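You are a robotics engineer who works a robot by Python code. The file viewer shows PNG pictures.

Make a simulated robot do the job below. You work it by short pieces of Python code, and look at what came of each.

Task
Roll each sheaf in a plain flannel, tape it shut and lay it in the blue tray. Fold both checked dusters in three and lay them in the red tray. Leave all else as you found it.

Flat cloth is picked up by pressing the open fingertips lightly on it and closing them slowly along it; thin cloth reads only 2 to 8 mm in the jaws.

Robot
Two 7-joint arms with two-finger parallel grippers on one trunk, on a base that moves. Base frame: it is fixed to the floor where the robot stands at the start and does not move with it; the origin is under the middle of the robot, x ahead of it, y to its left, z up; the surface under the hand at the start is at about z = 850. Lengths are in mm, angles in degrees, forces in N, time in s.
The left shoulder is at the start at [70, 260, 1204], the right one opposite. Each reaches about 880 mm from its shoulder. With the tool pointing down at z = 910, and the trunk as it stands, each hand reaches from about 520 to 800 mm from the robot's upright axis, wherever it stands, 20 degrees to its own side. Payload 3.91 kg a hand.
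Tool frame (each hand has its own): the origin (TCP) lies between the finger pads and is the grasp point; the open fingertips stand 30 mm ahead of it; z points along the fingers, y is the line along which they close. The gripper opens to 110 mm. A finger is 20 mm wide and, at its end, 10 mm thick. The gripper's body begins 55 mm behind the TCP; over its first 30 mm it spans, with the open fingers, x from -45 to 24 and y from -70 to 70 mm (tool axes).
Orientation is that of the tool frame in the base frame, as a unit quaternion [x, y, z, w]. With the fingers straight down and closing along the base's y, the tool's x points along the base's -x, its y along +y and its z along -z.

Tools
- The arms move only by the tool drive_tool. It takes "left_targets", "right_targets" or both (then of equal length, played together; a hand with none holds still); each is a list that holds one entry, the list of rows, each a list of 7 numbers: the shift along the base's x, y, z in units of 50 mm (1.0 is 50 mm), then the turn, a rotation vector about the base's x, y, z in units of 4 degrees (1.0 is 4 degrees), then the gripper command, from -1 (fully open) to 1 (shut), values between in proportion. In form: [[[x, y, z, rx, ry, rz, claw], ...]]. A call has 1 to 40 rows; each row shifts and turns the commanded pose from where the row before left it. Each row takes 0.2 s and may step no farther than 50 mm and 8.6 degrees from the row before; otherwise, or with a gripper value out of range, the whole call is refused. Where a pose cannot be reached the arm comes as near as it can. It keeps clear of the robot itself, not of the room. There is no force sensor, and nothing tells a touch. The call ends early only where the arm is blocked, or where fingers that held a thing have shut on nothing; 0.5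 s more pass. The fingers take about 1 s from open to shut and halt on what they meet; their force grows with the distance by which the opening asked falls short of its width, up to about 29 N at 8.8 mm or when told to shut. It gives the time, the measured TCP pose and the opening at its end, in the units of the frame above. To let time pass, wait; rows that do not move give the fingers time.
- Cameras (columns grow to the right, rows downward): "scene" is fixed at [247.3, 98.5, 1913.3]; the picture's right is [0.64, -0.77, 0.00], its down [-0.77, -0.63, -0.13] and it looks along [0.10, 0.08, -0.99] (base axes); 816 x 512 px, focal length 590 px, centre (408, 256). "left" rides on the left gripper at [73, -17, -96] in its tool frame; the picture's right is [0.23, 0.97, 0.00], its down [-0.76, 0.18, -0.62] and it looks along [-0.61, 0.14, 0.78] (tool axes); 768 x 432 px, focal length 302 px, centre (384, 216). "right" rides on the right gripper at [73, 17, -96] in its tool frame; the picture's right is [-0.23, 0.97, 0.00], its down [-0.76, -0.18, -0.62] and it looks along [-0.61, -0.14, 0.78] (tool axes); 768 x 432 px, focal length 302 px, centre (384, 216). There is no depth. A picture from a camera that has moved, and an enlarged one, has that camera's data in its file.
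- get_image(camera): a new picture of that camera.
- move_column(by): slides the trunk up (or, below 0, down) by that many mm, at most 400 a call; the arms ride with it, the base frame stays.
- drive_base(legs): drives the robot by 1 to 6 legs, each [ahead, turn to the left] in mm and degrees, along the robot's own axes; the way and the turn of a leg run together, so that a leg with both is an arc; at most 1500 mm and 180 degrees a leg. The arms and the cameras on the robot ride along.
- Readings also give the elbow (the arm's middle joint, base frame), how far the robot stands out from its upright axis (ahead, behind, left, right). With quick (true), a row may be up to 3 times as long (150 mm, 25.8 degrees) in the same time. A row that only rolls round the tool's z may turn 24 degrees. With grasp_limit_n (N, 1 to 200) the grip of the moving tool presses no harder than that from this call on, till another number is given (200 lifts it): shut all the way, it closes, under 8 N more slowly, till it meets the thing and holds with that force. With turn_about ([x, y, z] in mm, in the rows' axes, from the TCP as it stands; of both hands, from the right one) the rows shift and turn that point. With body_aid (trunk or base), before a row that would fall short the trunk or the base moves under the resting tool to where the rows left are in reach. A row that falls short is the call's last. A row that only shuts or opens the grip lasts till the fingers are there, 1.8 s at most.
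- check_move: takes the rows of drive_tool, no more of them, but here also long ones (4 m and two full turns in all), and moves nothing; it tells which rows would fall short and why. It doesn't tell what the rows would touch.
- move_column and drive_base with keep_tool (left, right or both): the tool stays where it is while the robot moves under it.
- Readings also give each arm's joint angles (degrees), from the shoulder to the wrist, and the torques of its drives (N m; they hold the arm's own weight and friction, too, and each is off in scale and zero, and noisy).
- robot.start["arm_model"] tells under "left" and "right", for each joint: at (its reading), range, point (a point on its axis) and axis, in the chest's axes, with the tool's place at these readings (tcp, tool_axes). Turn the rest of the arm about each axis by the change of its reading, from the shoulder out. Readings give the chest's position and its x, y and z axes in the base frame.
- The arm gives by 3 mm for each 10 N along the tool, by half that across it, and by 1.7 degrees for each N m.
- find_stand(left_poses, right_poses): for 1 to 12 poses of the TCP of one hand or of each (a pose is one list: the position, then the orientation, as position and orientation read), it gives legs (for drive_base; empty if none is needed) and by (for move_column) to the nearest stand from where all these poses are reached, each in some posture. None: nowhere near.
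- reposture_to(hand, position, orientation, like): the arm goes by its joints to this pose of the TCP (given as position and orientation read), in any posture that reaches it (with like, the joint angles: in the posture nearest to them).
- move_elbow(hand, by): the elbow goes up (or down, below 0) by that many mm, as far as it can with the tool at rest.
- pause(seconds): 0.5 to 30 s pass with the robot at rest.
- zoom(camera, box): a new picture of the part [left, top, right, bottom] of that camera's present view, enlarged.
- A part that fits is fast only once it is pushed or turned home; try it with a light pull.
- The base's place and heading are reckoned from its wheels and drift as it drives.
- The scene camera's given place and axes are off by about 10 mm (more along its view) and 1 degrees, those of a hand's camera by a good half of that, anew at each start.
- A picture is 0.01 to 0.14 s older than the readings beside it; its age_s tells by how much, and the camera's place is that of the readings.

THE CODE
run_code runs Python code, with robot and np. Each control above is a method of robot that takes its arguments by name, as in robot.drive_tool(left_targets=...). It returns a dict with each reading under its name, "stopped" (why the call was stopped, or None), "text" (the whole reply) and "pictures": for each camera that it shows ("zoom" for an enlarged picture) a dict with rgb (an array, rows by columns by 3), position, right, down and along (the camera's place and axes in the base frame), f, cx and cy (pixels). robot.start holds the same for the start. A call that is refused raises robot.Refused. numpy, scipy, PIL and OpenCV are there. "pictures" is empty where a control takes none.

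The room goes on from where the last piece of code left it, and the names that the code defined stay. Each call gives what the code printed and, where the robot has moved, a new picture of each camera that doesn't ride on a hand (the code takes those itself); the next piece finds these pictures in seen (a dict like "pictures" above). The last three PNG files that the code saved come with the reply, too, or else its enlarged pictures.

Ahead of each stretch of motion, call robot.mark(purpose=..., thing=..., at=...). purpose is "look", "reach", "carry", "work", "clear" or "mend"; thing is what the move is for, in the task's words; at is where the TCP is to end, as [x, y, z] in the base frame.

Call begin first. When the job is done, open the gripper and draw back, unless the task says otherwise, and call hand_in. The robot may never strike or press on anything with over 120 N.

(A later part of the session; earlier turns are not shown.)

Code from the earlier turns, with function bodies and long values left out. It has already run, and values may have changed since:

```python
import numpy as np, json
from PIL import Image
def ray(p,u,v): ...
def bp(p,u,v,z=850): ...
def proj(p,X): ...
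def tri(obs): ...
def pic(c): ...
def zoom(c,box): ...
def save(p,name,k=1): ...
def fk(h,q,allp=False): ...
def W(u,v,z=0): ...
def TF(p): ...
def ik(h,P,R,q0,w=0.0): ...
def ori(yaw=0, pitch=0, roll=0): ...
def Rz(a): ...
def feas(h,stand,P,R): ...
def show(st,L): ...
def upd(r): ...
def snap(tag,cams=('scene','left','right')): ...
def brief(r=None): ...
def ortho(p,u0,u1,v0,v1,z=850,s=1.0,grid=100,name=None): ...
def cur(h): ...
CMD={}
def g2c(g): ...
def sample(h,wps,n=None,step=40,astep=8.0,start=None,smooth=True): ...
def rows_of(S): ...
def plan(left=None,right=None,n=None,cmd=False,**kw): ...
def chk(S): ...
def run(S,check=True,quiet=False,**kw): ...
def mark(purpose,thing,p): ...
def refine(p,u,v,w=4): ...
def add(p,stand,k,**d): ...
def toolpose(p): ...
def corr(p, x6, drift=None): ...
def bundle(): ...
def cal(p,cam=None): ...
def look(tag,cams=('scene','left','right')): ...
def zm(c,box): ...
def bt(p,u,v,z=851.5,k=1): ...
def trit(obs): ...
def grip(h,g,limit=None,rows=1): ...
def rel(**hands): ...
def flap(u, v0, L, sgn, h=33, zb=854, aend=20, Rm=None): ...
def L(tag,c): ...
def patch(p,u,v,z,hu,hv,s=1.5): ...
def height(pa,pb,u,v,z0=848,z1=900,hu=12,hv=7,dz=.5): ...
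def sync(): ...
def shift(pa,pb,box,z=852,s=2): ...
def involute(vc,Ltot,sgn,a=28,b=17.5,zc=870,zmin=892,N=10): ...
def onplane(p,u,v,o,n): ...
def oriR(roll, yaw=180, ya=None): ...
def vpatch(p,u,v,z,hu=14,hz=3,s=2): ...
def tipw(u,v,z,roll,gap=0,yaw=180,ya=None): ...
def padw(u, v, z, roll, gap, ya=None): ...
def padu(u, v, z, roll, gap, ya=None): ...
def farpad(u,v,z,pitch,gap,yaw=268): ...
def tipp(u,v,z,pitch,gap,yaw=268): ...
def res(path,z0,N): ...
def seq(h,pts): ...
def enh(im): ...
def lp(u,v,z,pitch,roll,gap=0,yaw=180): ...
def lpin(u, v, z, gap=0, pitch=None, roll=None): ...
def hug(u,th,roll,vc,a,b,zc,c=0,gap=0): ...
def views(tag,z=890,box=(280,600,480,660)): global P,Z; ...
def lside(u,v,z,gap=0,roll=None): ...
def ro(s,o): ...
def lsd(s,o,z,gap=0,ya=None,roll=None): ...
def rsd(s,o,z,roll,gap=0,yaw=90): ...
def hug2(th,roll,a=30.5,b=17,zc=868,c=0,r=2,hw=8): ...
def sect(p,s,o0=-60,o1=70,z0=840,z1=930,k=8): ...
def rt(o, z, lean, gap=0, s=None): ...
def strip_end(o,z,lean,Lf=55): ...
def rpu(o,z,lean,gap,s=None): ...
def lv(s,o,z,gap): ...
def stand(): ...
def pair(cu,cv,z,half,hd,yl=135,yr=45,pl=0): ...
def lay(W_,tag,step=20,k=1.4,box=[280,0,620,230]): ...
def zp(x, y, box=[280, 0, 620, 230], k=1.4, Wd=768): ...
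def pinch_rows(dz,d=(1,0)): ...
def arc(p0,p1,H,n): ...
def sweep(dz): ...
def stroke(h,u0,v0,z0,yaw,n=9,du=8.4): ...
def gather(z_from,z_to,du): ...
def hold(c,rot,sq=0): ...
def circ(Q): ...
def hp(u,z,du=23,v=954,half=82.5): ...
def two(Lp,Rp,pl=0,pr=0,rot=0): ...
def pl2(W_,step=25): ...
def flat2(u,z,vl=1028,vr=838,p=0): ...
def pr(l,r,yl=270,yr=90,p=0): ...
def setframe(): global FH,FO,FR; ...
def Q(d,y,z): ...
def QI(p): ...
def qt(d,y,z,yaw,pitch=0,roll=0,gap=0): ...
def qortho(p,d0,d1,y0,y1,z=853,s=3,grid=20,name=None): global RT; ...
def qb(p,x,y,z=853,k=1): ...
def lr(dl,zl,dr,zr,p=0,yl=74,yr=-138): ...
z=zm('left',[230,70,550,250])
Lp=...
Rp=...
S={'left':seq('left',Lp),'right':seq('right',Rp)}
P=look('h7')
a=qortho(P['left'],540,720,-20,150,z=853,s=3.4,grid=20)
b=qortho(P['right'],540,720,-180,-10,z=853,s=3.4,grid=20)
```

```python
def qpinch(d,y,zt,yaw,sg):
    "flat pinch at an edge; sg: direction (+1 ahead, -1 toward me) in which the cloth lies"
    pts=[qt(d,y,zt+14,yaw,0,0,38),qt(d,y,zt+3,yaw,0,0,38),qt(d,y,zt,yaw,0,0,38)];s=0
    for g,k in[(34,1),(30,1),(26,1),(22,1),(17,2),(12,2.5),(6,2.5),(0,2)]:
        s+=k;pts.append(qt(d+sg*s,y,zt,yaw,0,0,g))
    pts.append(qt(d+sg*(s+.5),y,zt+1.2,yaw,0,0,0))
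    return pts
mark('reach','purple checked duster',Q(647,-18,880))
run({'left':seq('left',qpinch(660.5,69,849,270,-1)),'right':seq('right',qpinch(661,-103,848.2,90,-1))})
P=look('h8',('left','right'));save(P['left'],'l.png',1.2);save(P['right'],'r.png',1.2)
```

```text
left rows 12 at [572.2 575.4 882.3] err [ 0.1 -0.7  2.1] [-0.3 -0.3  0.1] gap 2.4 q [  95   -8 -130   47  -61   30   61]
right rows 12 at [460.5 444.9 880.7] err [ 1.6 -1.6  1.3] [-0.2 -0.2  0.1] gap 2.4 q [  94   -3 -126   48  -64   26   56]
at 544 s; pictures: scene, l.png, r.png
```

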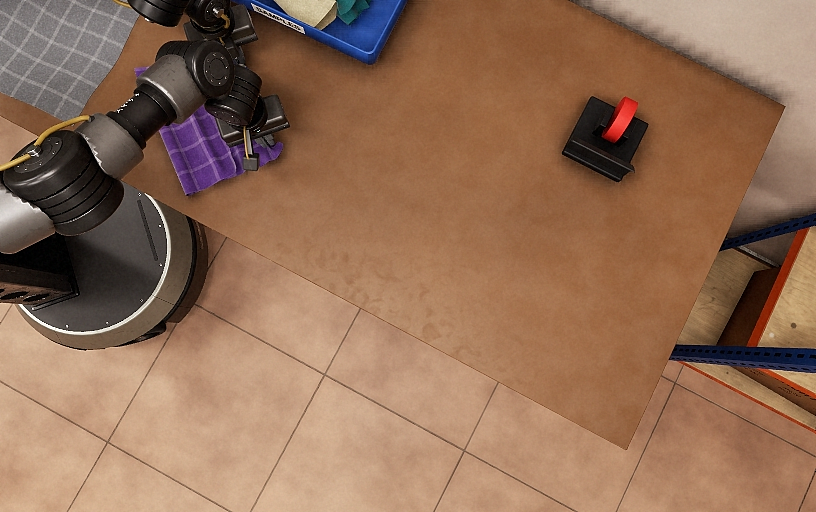

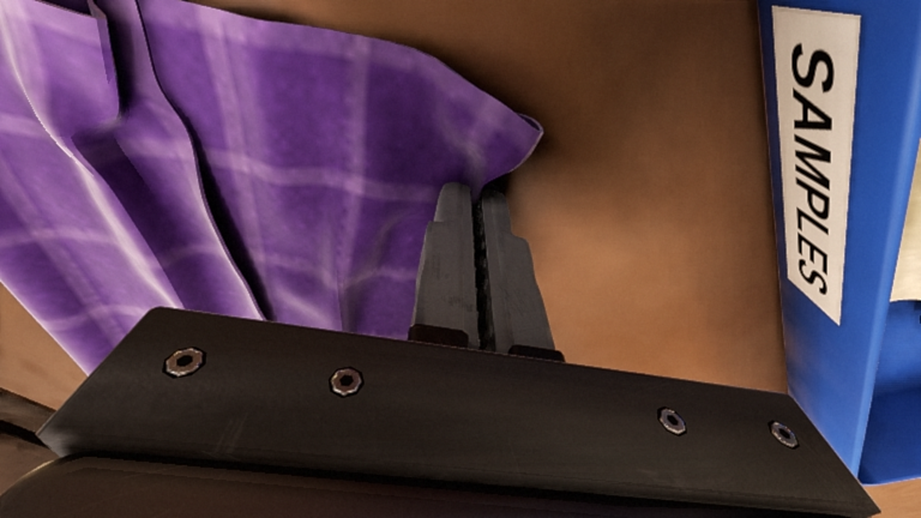

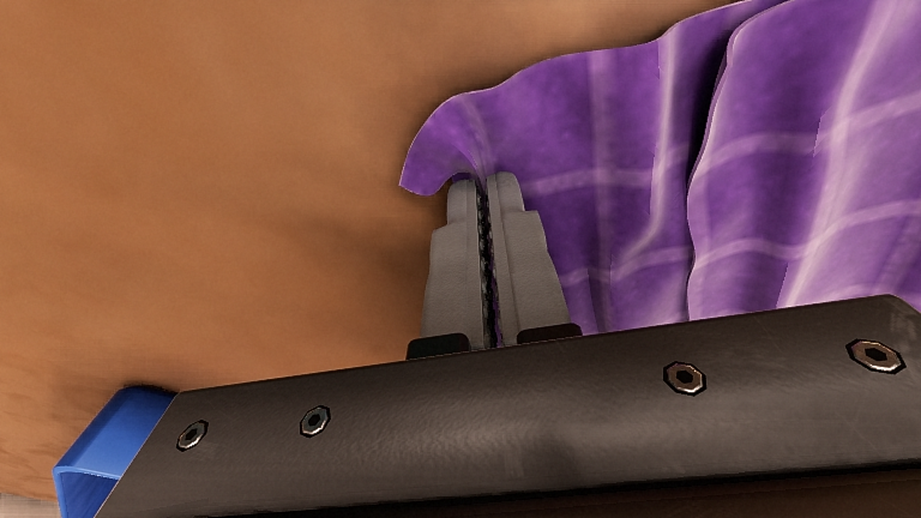

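```python
mark('work','purple checked duster',Q(495,-24,888))
AL=arc((647,69,853),(501,64,863),50,10);AR=arc((647.5,-103,852),(517,-111,862),48,10)
Lp=[qt(*p,270) for p in AL];Rp=[qt(*p,90) for p in AR]
for dd,dz,g in[(0,-4,0),(-1,-6,8),(-5,-6,14),(-12,-6,14),(-20,-6,14),(-28,-5,14),(-28,8,10),(-12,20,4)]:
    Lp.append(qt(501+dd,64,863+dz,270,0,0,g));Rp.append(qt(517+dd,-111,862+dz,90,0,0,g))
Lp.append(qt(520,64,884,270,0,0,3));Rp.append(qt(536,-110,883,90,0,0,3))
run({'left':seq('left',Lp),'right':seq('right',Rp)})
P=look('h9')
a=qortho(P['left'],430,610,-20,150,z=862,s=3.4,grid=20);b=qortho(P['right'],430,610,-180,-10,z=862,s=3.4,grid=20)
Image.fromarray(np.hstack([a,b])).save('o.png');save(P['left'],'l.png',1.2);save(P['right'],'r.png',1.2)
```

```text
left rows 19 at [473.2 655.8 914. ] err [-0.1 -0.3  0. ] [-0.2 -0.1  0.1] gap 2.9 q [ 101    6 -113   92  -68   10   85]
right rows 19 at [371.7 513.6 912.4] err [ 1.1 -1.2 -0.6] [-0.  -0.3  0.1] gap 3.4 q [ 100   12 -112   91  -69    9   78]
at 549 s; pictures: scene, o.png, l.png, r.png
```

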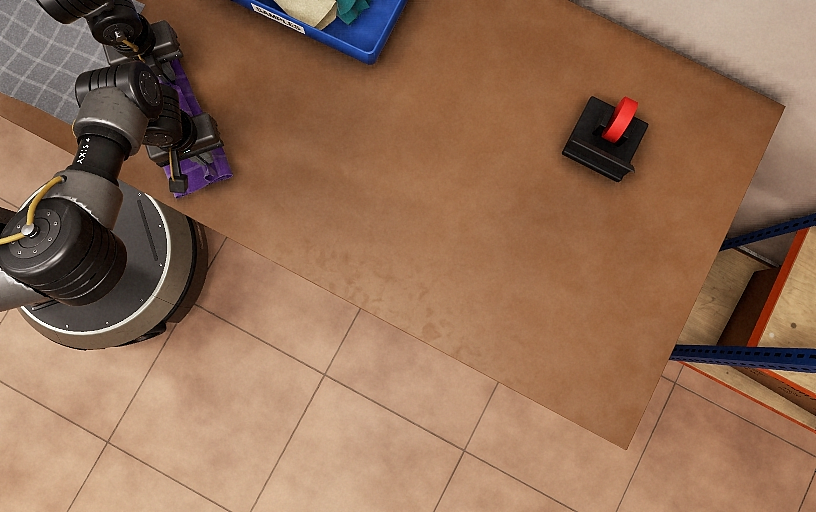

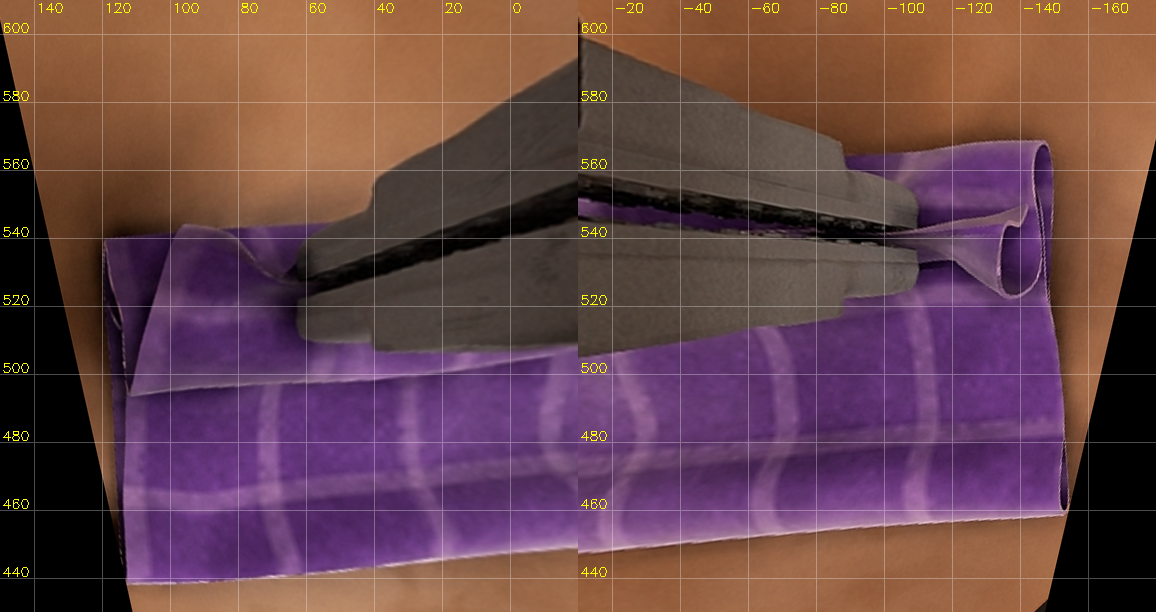

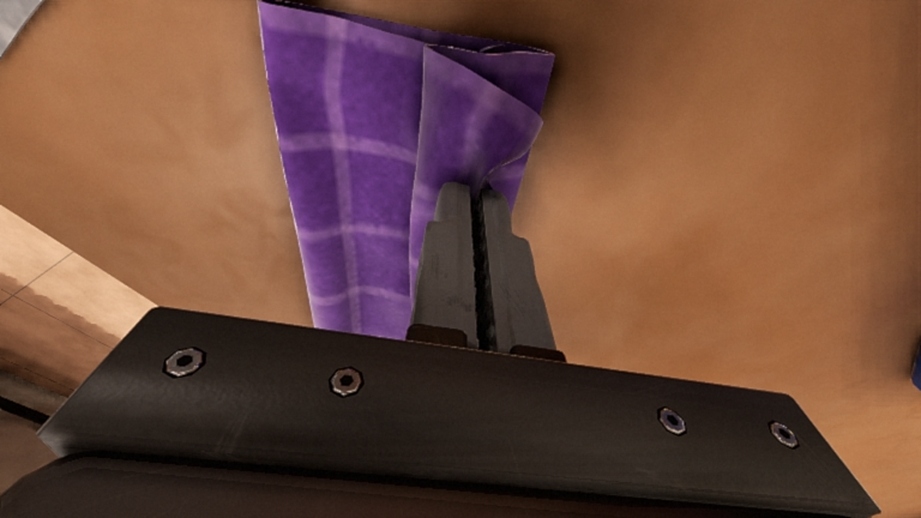

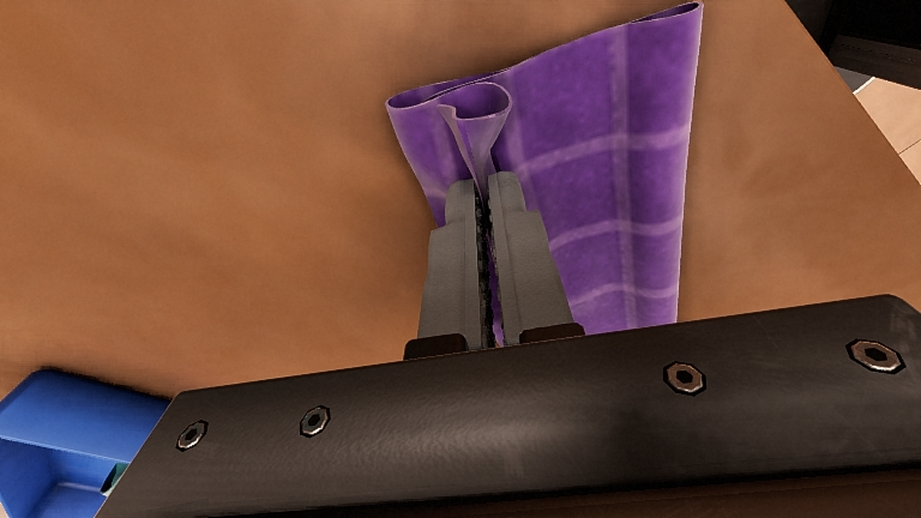

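```python
save(zm('left',[310,20,510,200]),'l.png',1.3);save(zm('right',[300,40,500,200]),'r.png',1.3);save(zm('scene',[130,40,270,210]),'s.png',1.3)
```

```text
at 549 s; pictures: l.png, r.png, s.png
```

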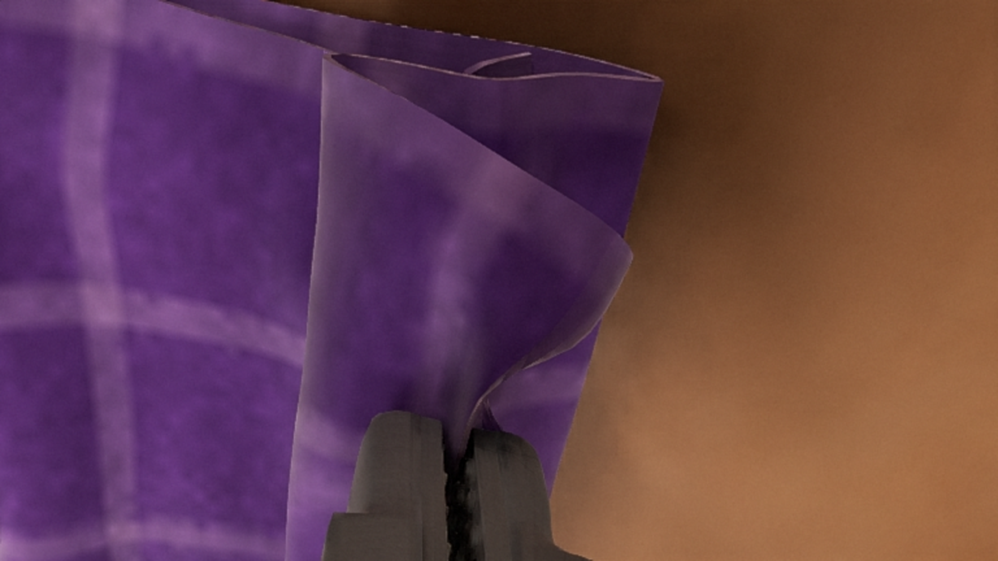

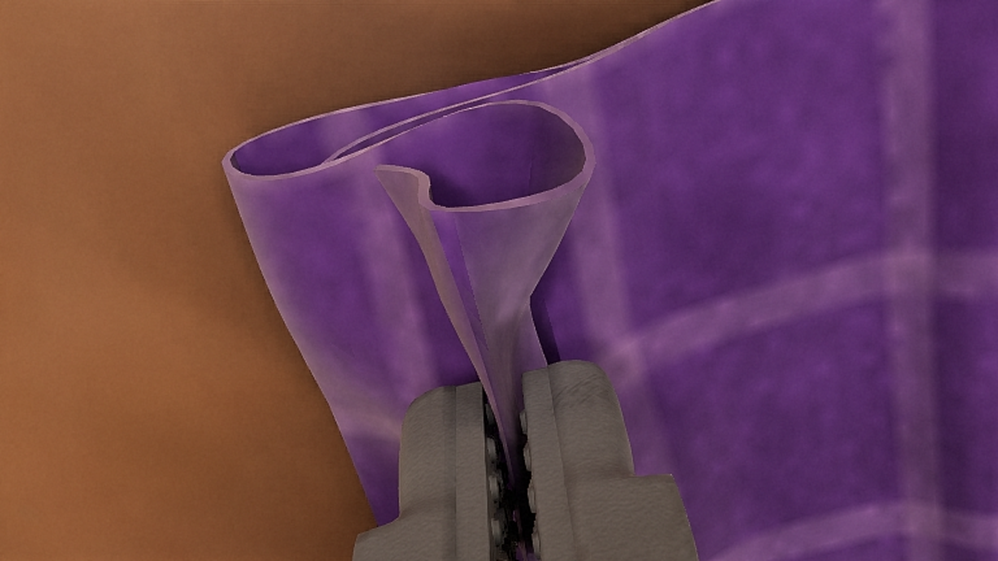

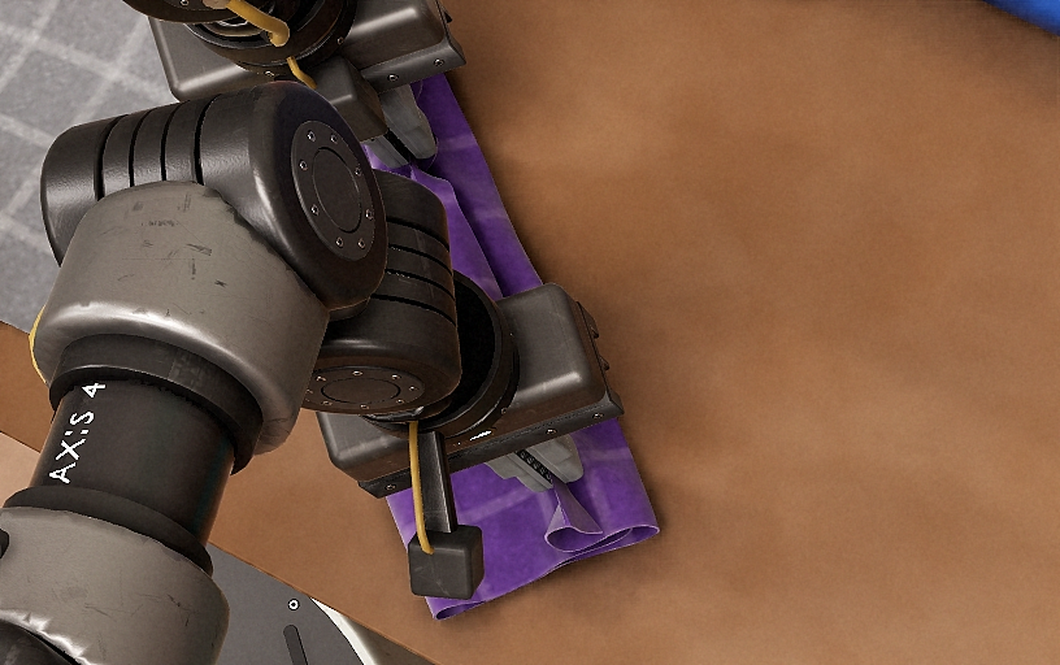

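```python
mark('work','purple checked duster',Q(470,-24,888))
Lp=[qt(515,64,884,270),qt(495,64,882,270),qt(474,63,873,270),qt(462,63,861,270),qt(460,63,857.5,270)]
Rp=[qt(532,-110,883,90),qt(518,-110,880,90),qt(503,-111,871,90),qt(494,-111,860,90),qt(492,-111,856.5,90)]
run({'left':seq('left',Lp),'right':seq('right',Rp)})
P=look('h10',('left','right'));save(P['left'],'l.png',1.2);save(P['right'],'r.png',1.2)
```

```text
left rows 5 at [427.4 693.9 887.7] err [-0.2 -1.   0.2] [-0.5 -0.   0.1] gap 2.4 q [  97    8 -112  104  -68    2   96]
right rows 5 at [339.  541.7 888.8] err [ 2.2 -1.4  2.3] [-0.  -0.3  0.1] gap 2.4 q [  97   14 -112  101  -69    3   86]
at 551 s; pictures: scene, l.png, r.png
```

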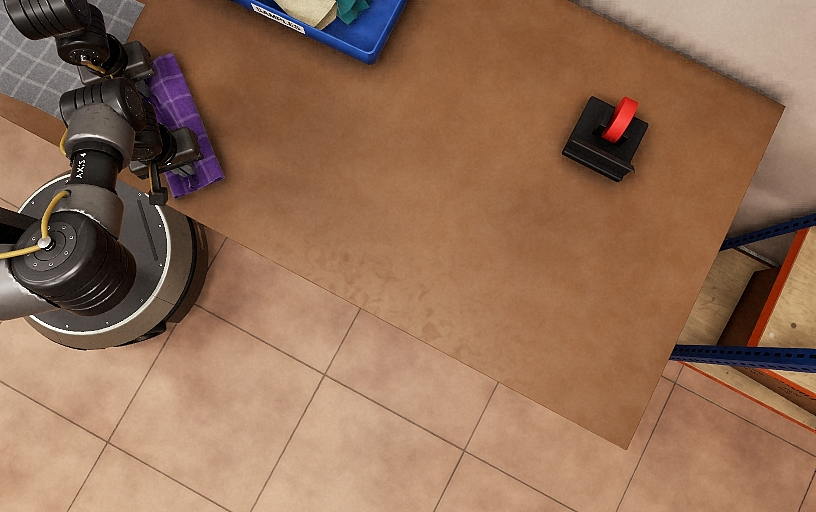

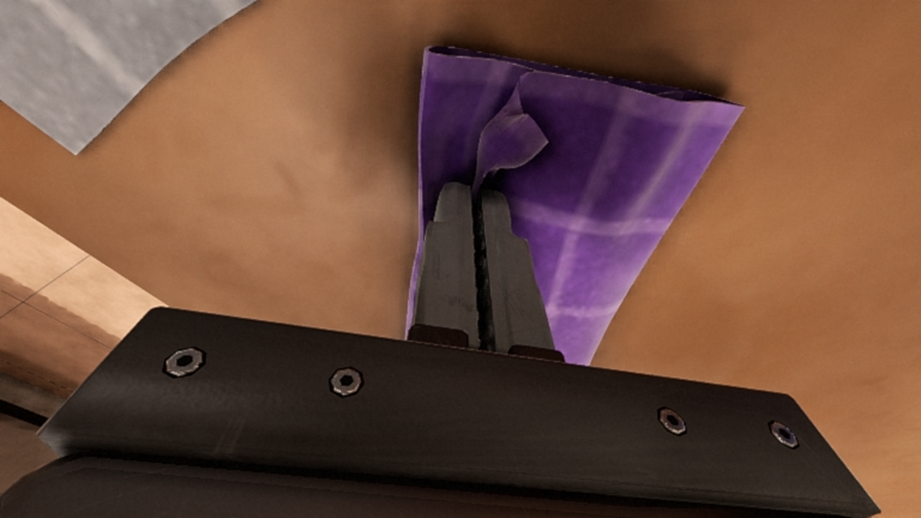

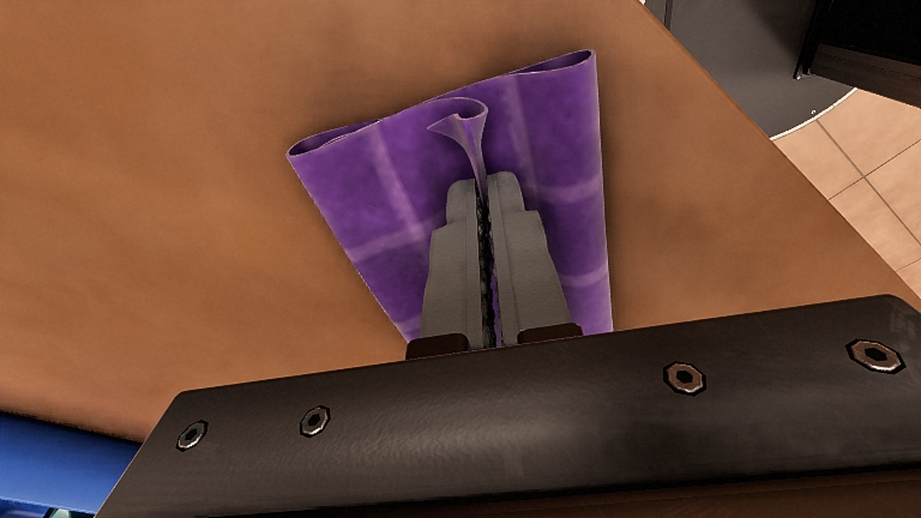

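```python
mark('clear','purple checked duster',Q(465,-24,922))
Lp=[qt(458,63,858,270,0,0,14),qt(453,63,858,270,0,0,28),qt(448,63,858,270,0,0,32),qt(447,63,872,270,0,0,32),qt(452,63,894,270,0,0,32),qt(480,63,897,270,0,0,20)]
Rp=[qt(490,-111,858,90,0,0,14),qt(485,-111,858,90,0,0,28),qt(480,-111,858,90,0,0,32),qt(479,-111,872,90,0,0,32),qt(484,-111,894,90,0,0,32),qt(508,-110,897,90,0,0,20)]
run({'left':seq('left',Lp),'right':seq('right',Rp)})
P=look('h11')
a=qortho(P['left'],410,590,-20,150,z=862,s=3.4,grid=20);b=qortho(P['right'],410,590,-180,-10,z=862,s=3.4,grid=20)
Image.fromarray(np.hstack([a,b])).save('o.png');save(P['left'],'l.png',1.2);save(P['right'],'r.png',1.2)
```

```text
left rows 6 at [442.4 681.5 927. ] err [-0.2 -0.3  0. ] [ 0.   0.3 -0. ] gap 19.9 q [ 102    8 -110  102  -69    8   93]
right rows 6 at [350.3 531.6 925.9] err [ 0.8 -1.7 -1.1] [ 0.1 -0.2  0.1] gap 19.7 q [ 101   14 -110   99  -71    8   84]
at 553 s; pictures: scene, o.png, l.png, r.png
```

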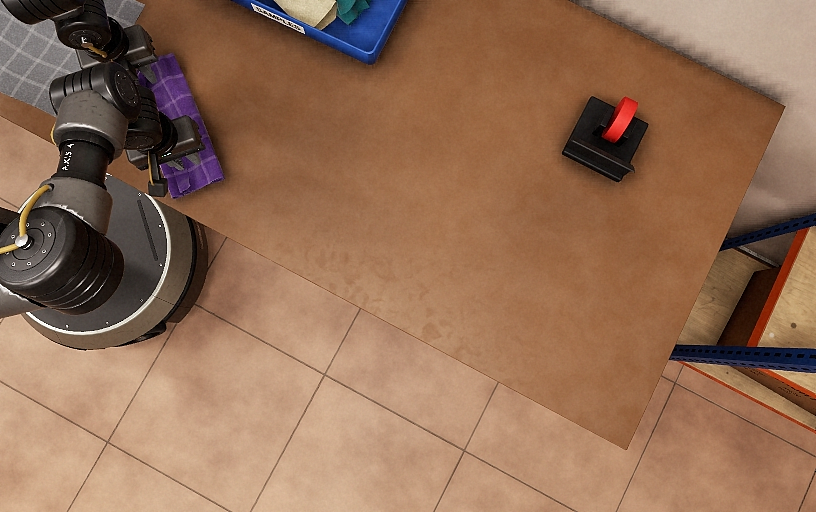

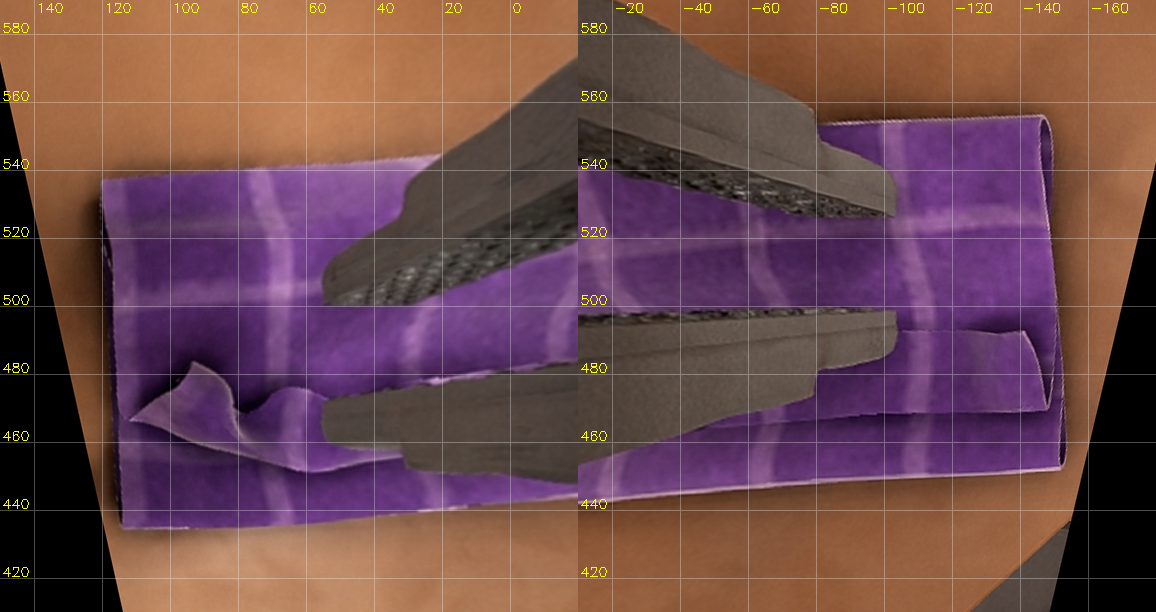

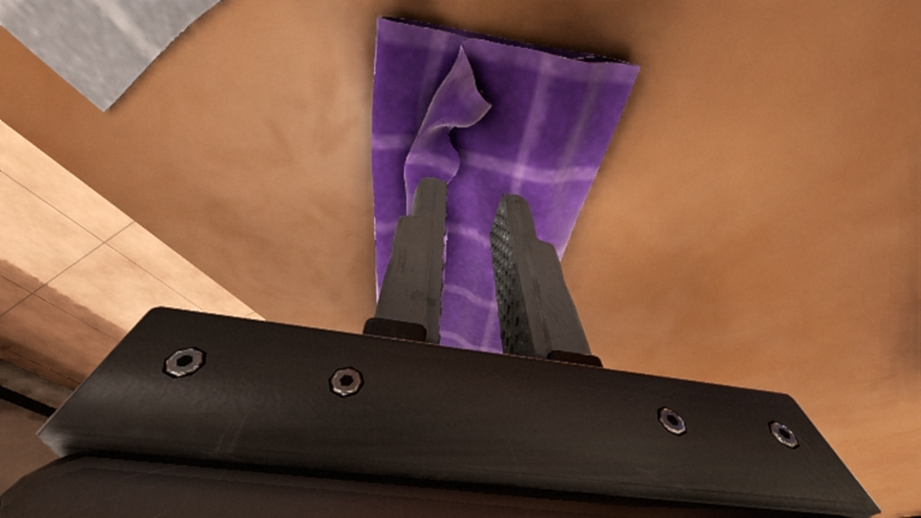

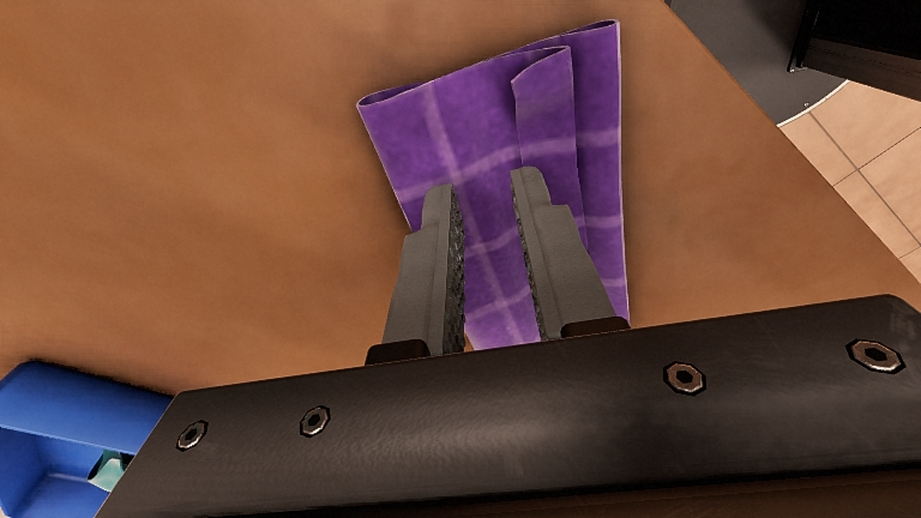

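```python
P=look('r0')
brief()
for h in('left','right'): print(h,QI(cur(h)[0]).round(1),QI(CMD[h][0]).round(1))
```

```text
t 553.0 stopped None base [-150.0, 940.2, -29.8] chest 1201.7
  left uvz [442.4 681.5 927. ] gap 19.9 q [ 102    8 -110  102  -69    8   93]
  right uvz [350.3 531.6 925.9] gap 19.7 q [ 101   14 -110   99  -71    8   84]
left [480.   62.7 927. ] [480.  63. 927.]
right [ 509.7 -110.7  925.9] [ 508. -110.  927.]
at 553 s; pictures: none, as the robot has not moved
```

```python
a=qortho(P['left'],400,600,-60,200,z=854,s=3)
b=qortho(P['right'],400,600,-220,40,z=854,s=3)
Image.fromarray(np.hstack([a,b])).save('o.png')
save(P['scene'],'s.png',1.5)
Image.fromarray(np.vstack([P['left']['rgb'],P['right']['rgb']])).save('h.png')
```

```text
at 553 s; pictures: o.png, s.png, h.png
```

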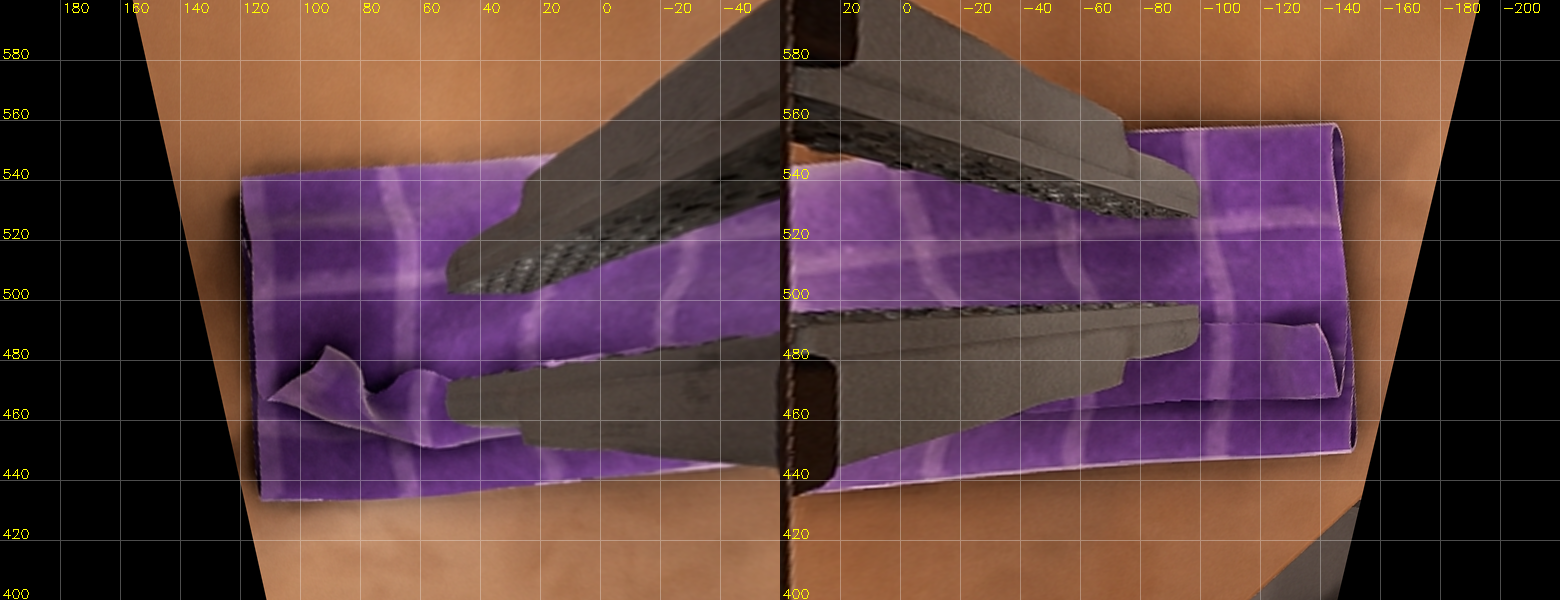

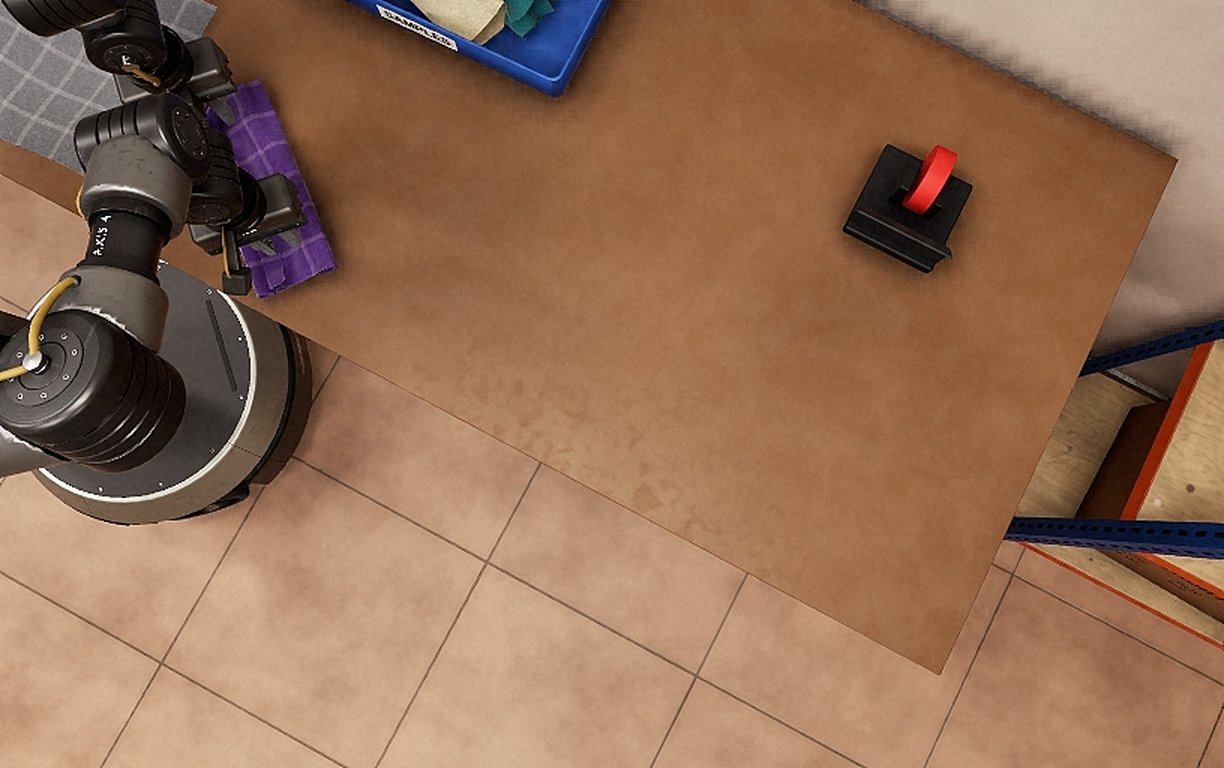

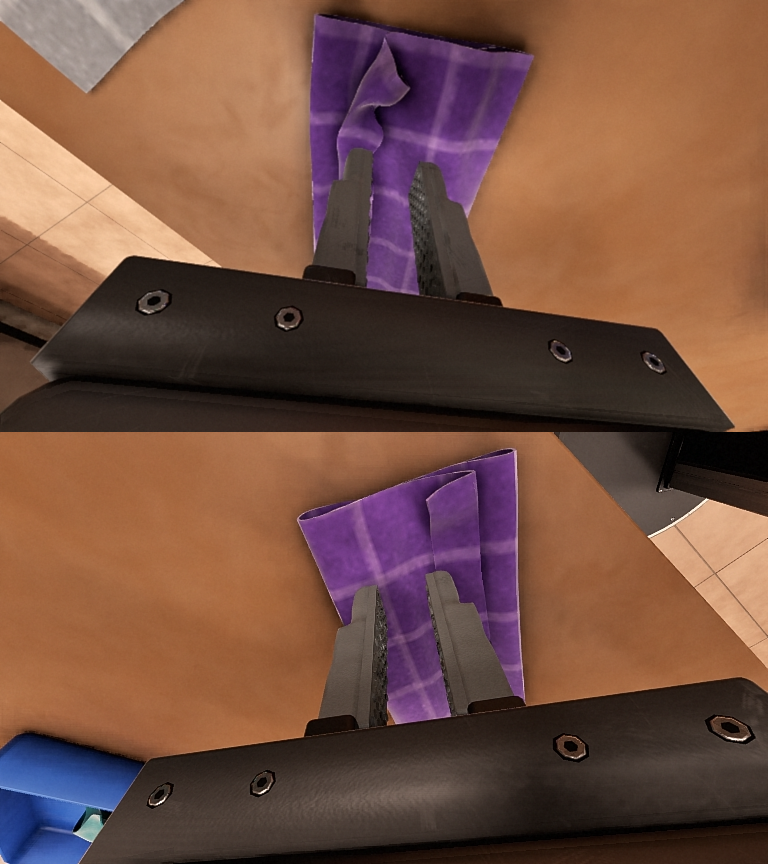

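```python
dl,yl,dr,yr=496,70,511,-110
zl,zr=853.5,852
mark('work','purple duster',Q(dl-29,yl,884))
Lp=[qt(dl-6,yl-2,884,270,0,0,8),qt(dl,yl,868,270,0,0,3),qt(dl,yl,857,270,0,0,3),qt(dl,yl,zl,270,0,0,3)]
Rp=[qt(dr-1,yr,884,90,0,0,8),qt(dr,yr,868,90,0,0,3),qt(dr,yr,857,90,0,0,3),qt(dr,yr,zr,90,0,0,3)]
S={'left':seq('left',Lp),'right':seq('right',Rp)}
run(S)
for h in('left','right'): print(h,QI(cur(h)[0]).round(1),QI(CMD[h][0]).round(1))
P=look('r1',('left','right'))
Image.fromarray(np.vstack([P['left']['rgb'],P['right']['rgb']])).save('h.png')
```

```text
left rows 4 at [459.  675.5 884.4] err [-0.3 -1.   0.9] [-0.2 -0.2  0.1] gap 1.9 q [  97    8 -113   96  -67    5   88]
right rows 4 at [352.9 529.6 882.2] err [ 1.1 -1.7  0.2] [ 0.  -0.1  0.1] gap 3.1 q [  96   13 -112   96  -68    4   82]
left [496.4  69.  884.4] [496.   70.  883.5]
right [ 513.  -110.6  882.2] [ 511. -110.  882.]
at 555 s; pictures: scene, h.png
```

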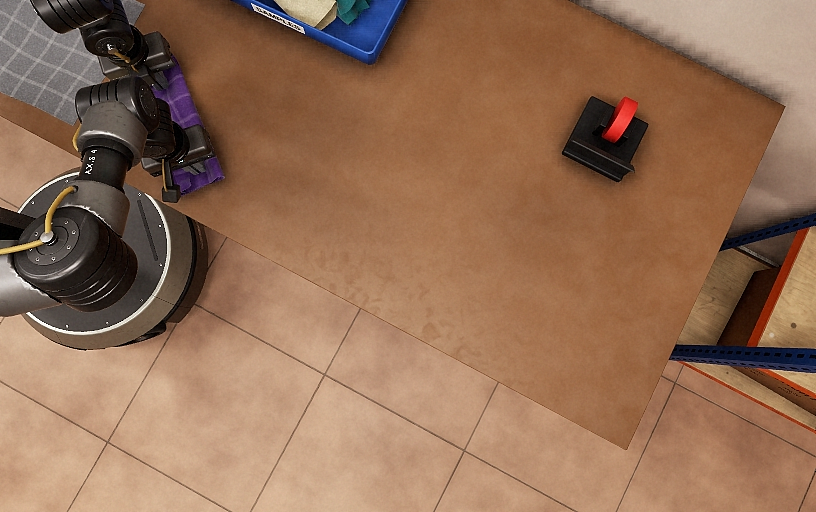

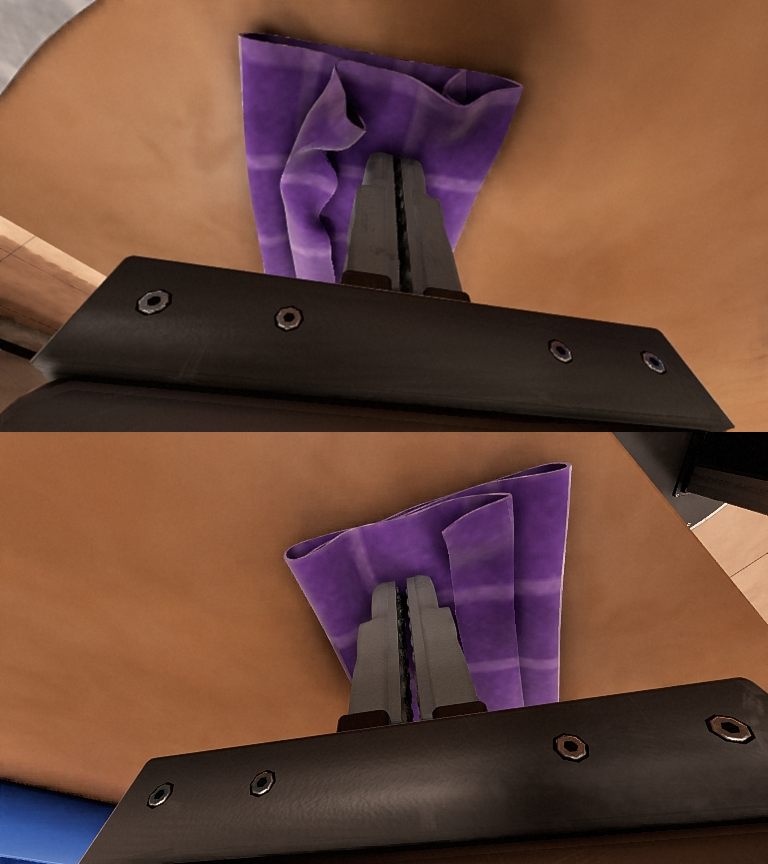

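```python
zl,zr=853.0,851.0
Lp=[qt(dl-(g-3)/2,yl,zl,270,0,0,g) for g in (9,15,21,27,33,39,45,51,57)]
Rp=[qt(dr-(g-3)/2,yr,zr,90,0,0,g) for g in (9,15,21,27,33,39,45,51,57)]
S={'left':seq('left',Lp),'right':seq('right',Rp)}
run(S)
for h in('left','right'): print(h,QI(cur(h)[0]).round(1),QI(CMD[h][0]).round(1))
P=look('r2',('left','right'))
Image.fromarray(np.vstack([P['left']['rgb'],P['right']['rgb']])).save('h.png')
```

```text
left rows 9 at [439.5 693.2 884.4] err [ 0.5 -1.1  1.4] [-0.2 -0.2 -0.2] gap 57.1 q [  98    8 -113  103  -67    3   94]
right rows 9 at [333.7 547.4 882.4] err [ 2.3 -1.8  1.4] [-0.2 -0.4 -0. ] gap 56.4 q [  96   14 -111  102  -69    1   87]
left [470.1  69.5 884.4] [469.  70. 883.]
right [ 486.9 -109.9  882.4] [ 484. -110.  881.]
at 557 s; pictures: scene, h.png
```

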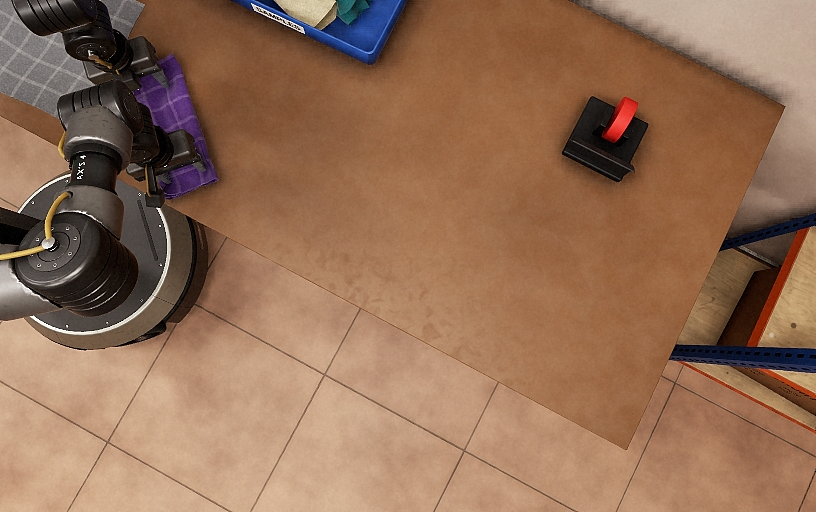

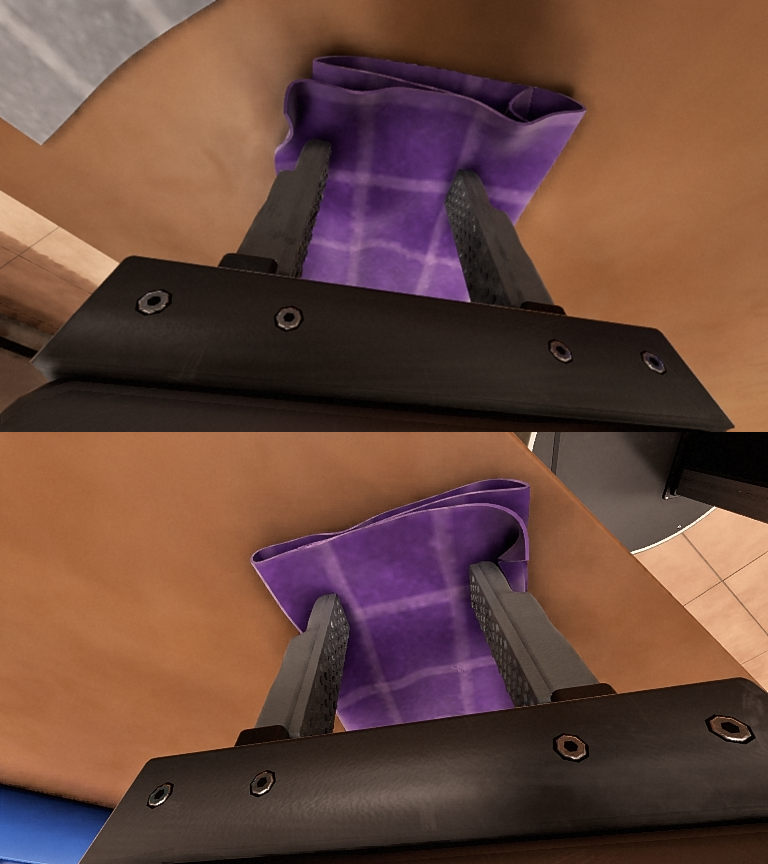

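```python
Lp=[qt(dl-(g-3)/2,yl,zl,270,0,0,g) for g in (62,66,70)]
Rp=[qt(dr-(g-3)/2,yr,zr,90,0,0,g) for g in (63,69,75)]
S={'left':seq('left',Lp),'right':seq('right',Rp)}
run(S)
for h in('left','right'): print(h,QI(cur(h)[0]).round(1),QI(CMD[h][0]).round(1))
P=look('r3',('left','right'))
Image.fromarray(np.vstack([P['left']['rgb'],P['right']['rgb']])).resize((1152,1296),Image.LANCZOS).save('h.png')
a=qortho(P['left'],400,600,-60,200,z=854,s=3)
b=qortho(P['right'],400,600,-220,40,z=854,s=3)
Image.fromarray(np.hstack([a,b])).save('o.png')
```

```text
left rows 3 at [434.3 697.4 884.2] err [ 0.1 -1.1  1.2] [-0.2 -0.5 -0.2] gap 70.1 q [  98    8 -113  104  -67    2   95]
right rows 3 at [327.2 553.4 882.5] err [ 2.5 -1.7  1.5] [-0.3 -0.2 -0.1] gap 74.9 q [  97   14 -112  104  -69    1   89]
left [463.4  69.2 884.2] [462.5  70.  883. ]
right [ 478.  -109.6  882.5] [ 475. -110.  881.]
at 558 s; pictures: scene, h.png, o.png
```

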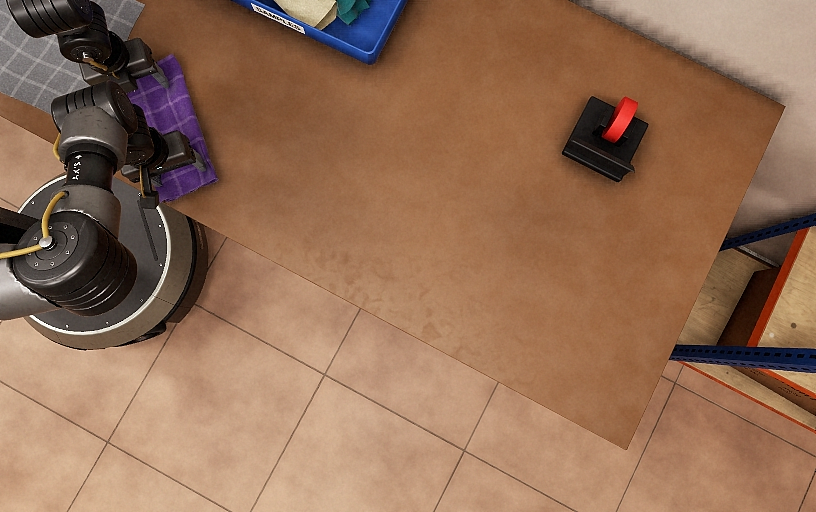

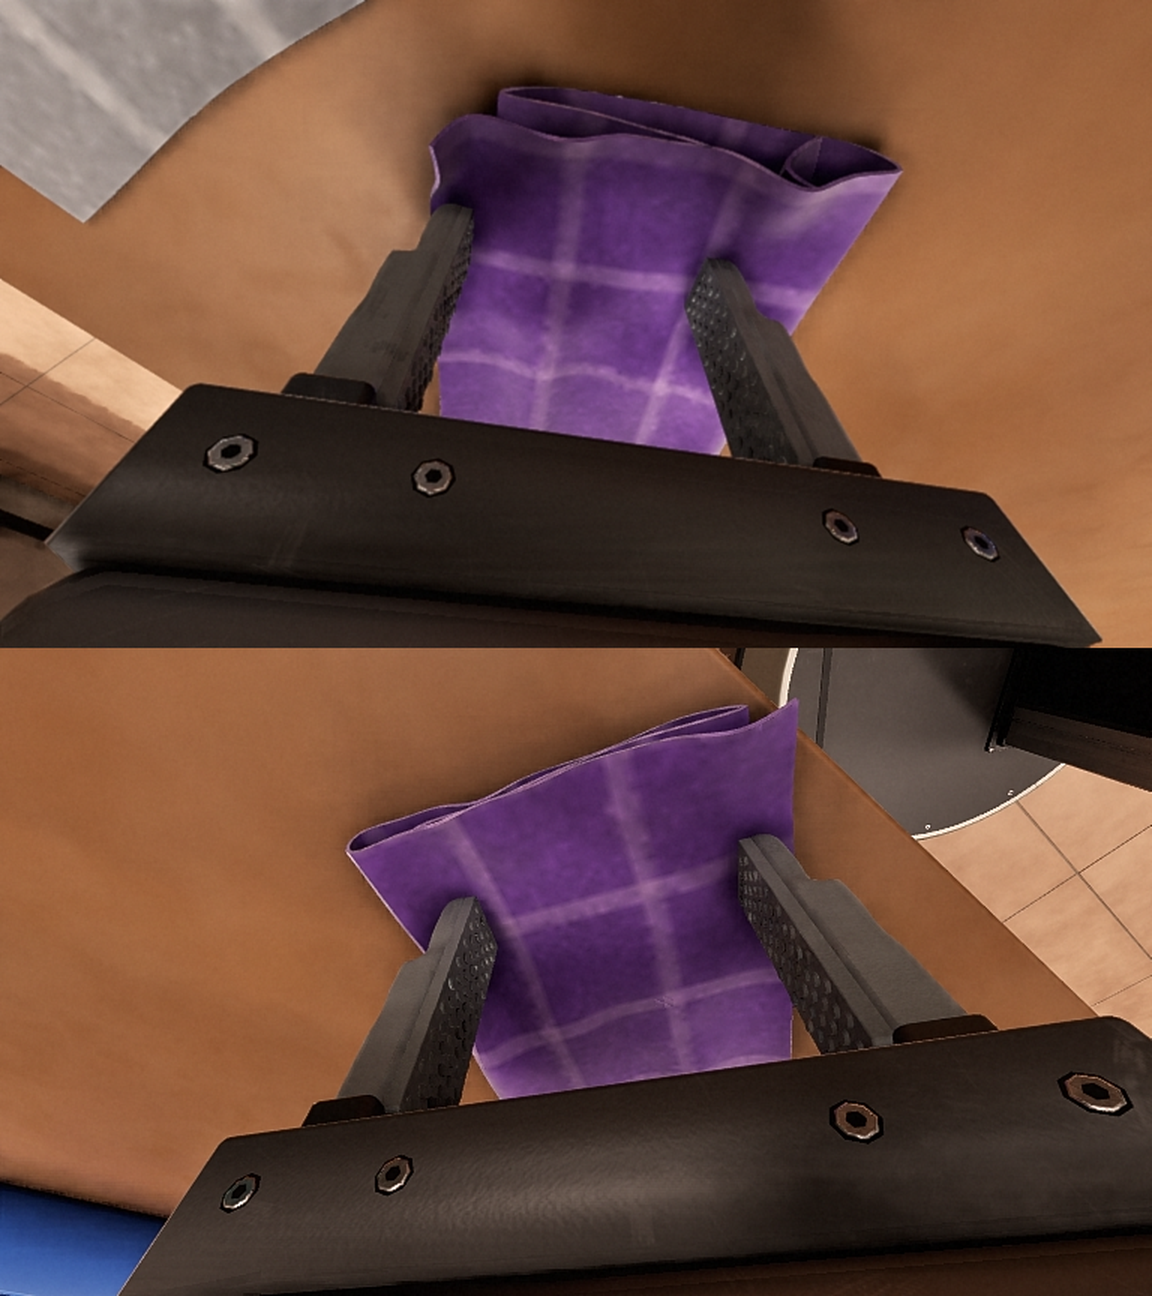

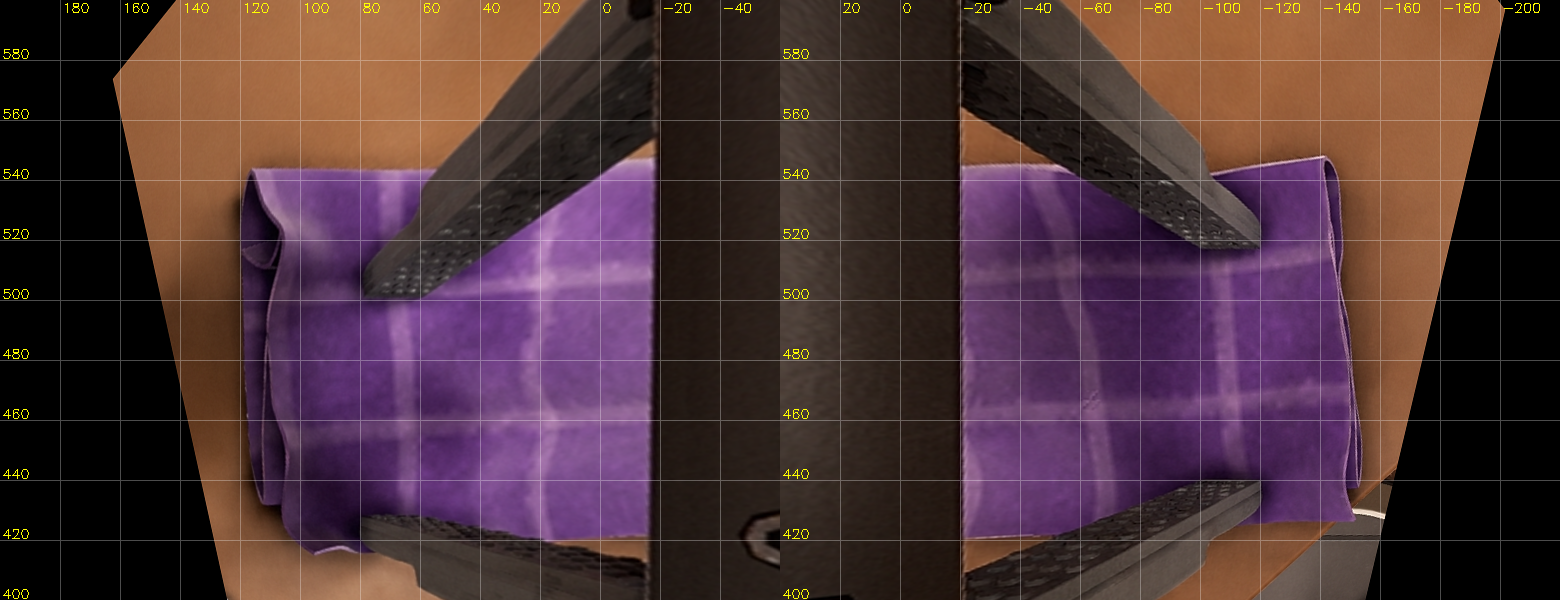

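```python
mark('reach','purple duster',Q(436,68,884))
Lp=[qt(462.5,70,858,270,0,0,70),qt(460,70,868,270,0,0,68),qt(446,69,874,270,-1,0,58),qt(436,68,874,270,-2,0,52)]
Rp=[qt(475,-110,857,90,0,0,75),qt(472,-110,868,90,0,0,72),qt(455,-108,874,90,-1,0,58),qt(442,-106,874,90,-2,0,50)]
# which pitch makes the near finger lower?
for p in(2,-2):
    R=ori(270,p); print(p,[ (R@np.array([0,s*25,30])).round(1) for s in(1,-1)])
```

```text
2 [array([ 26. ,  -0. , -29.1]), array([-23.9,   0. , -30.9])]
-2 [array([ 23.9,  -0. , -30.9]), array([-26. ,   0. , -29.1])]
at 558 s; pictures: none, as the robot has not moved
```

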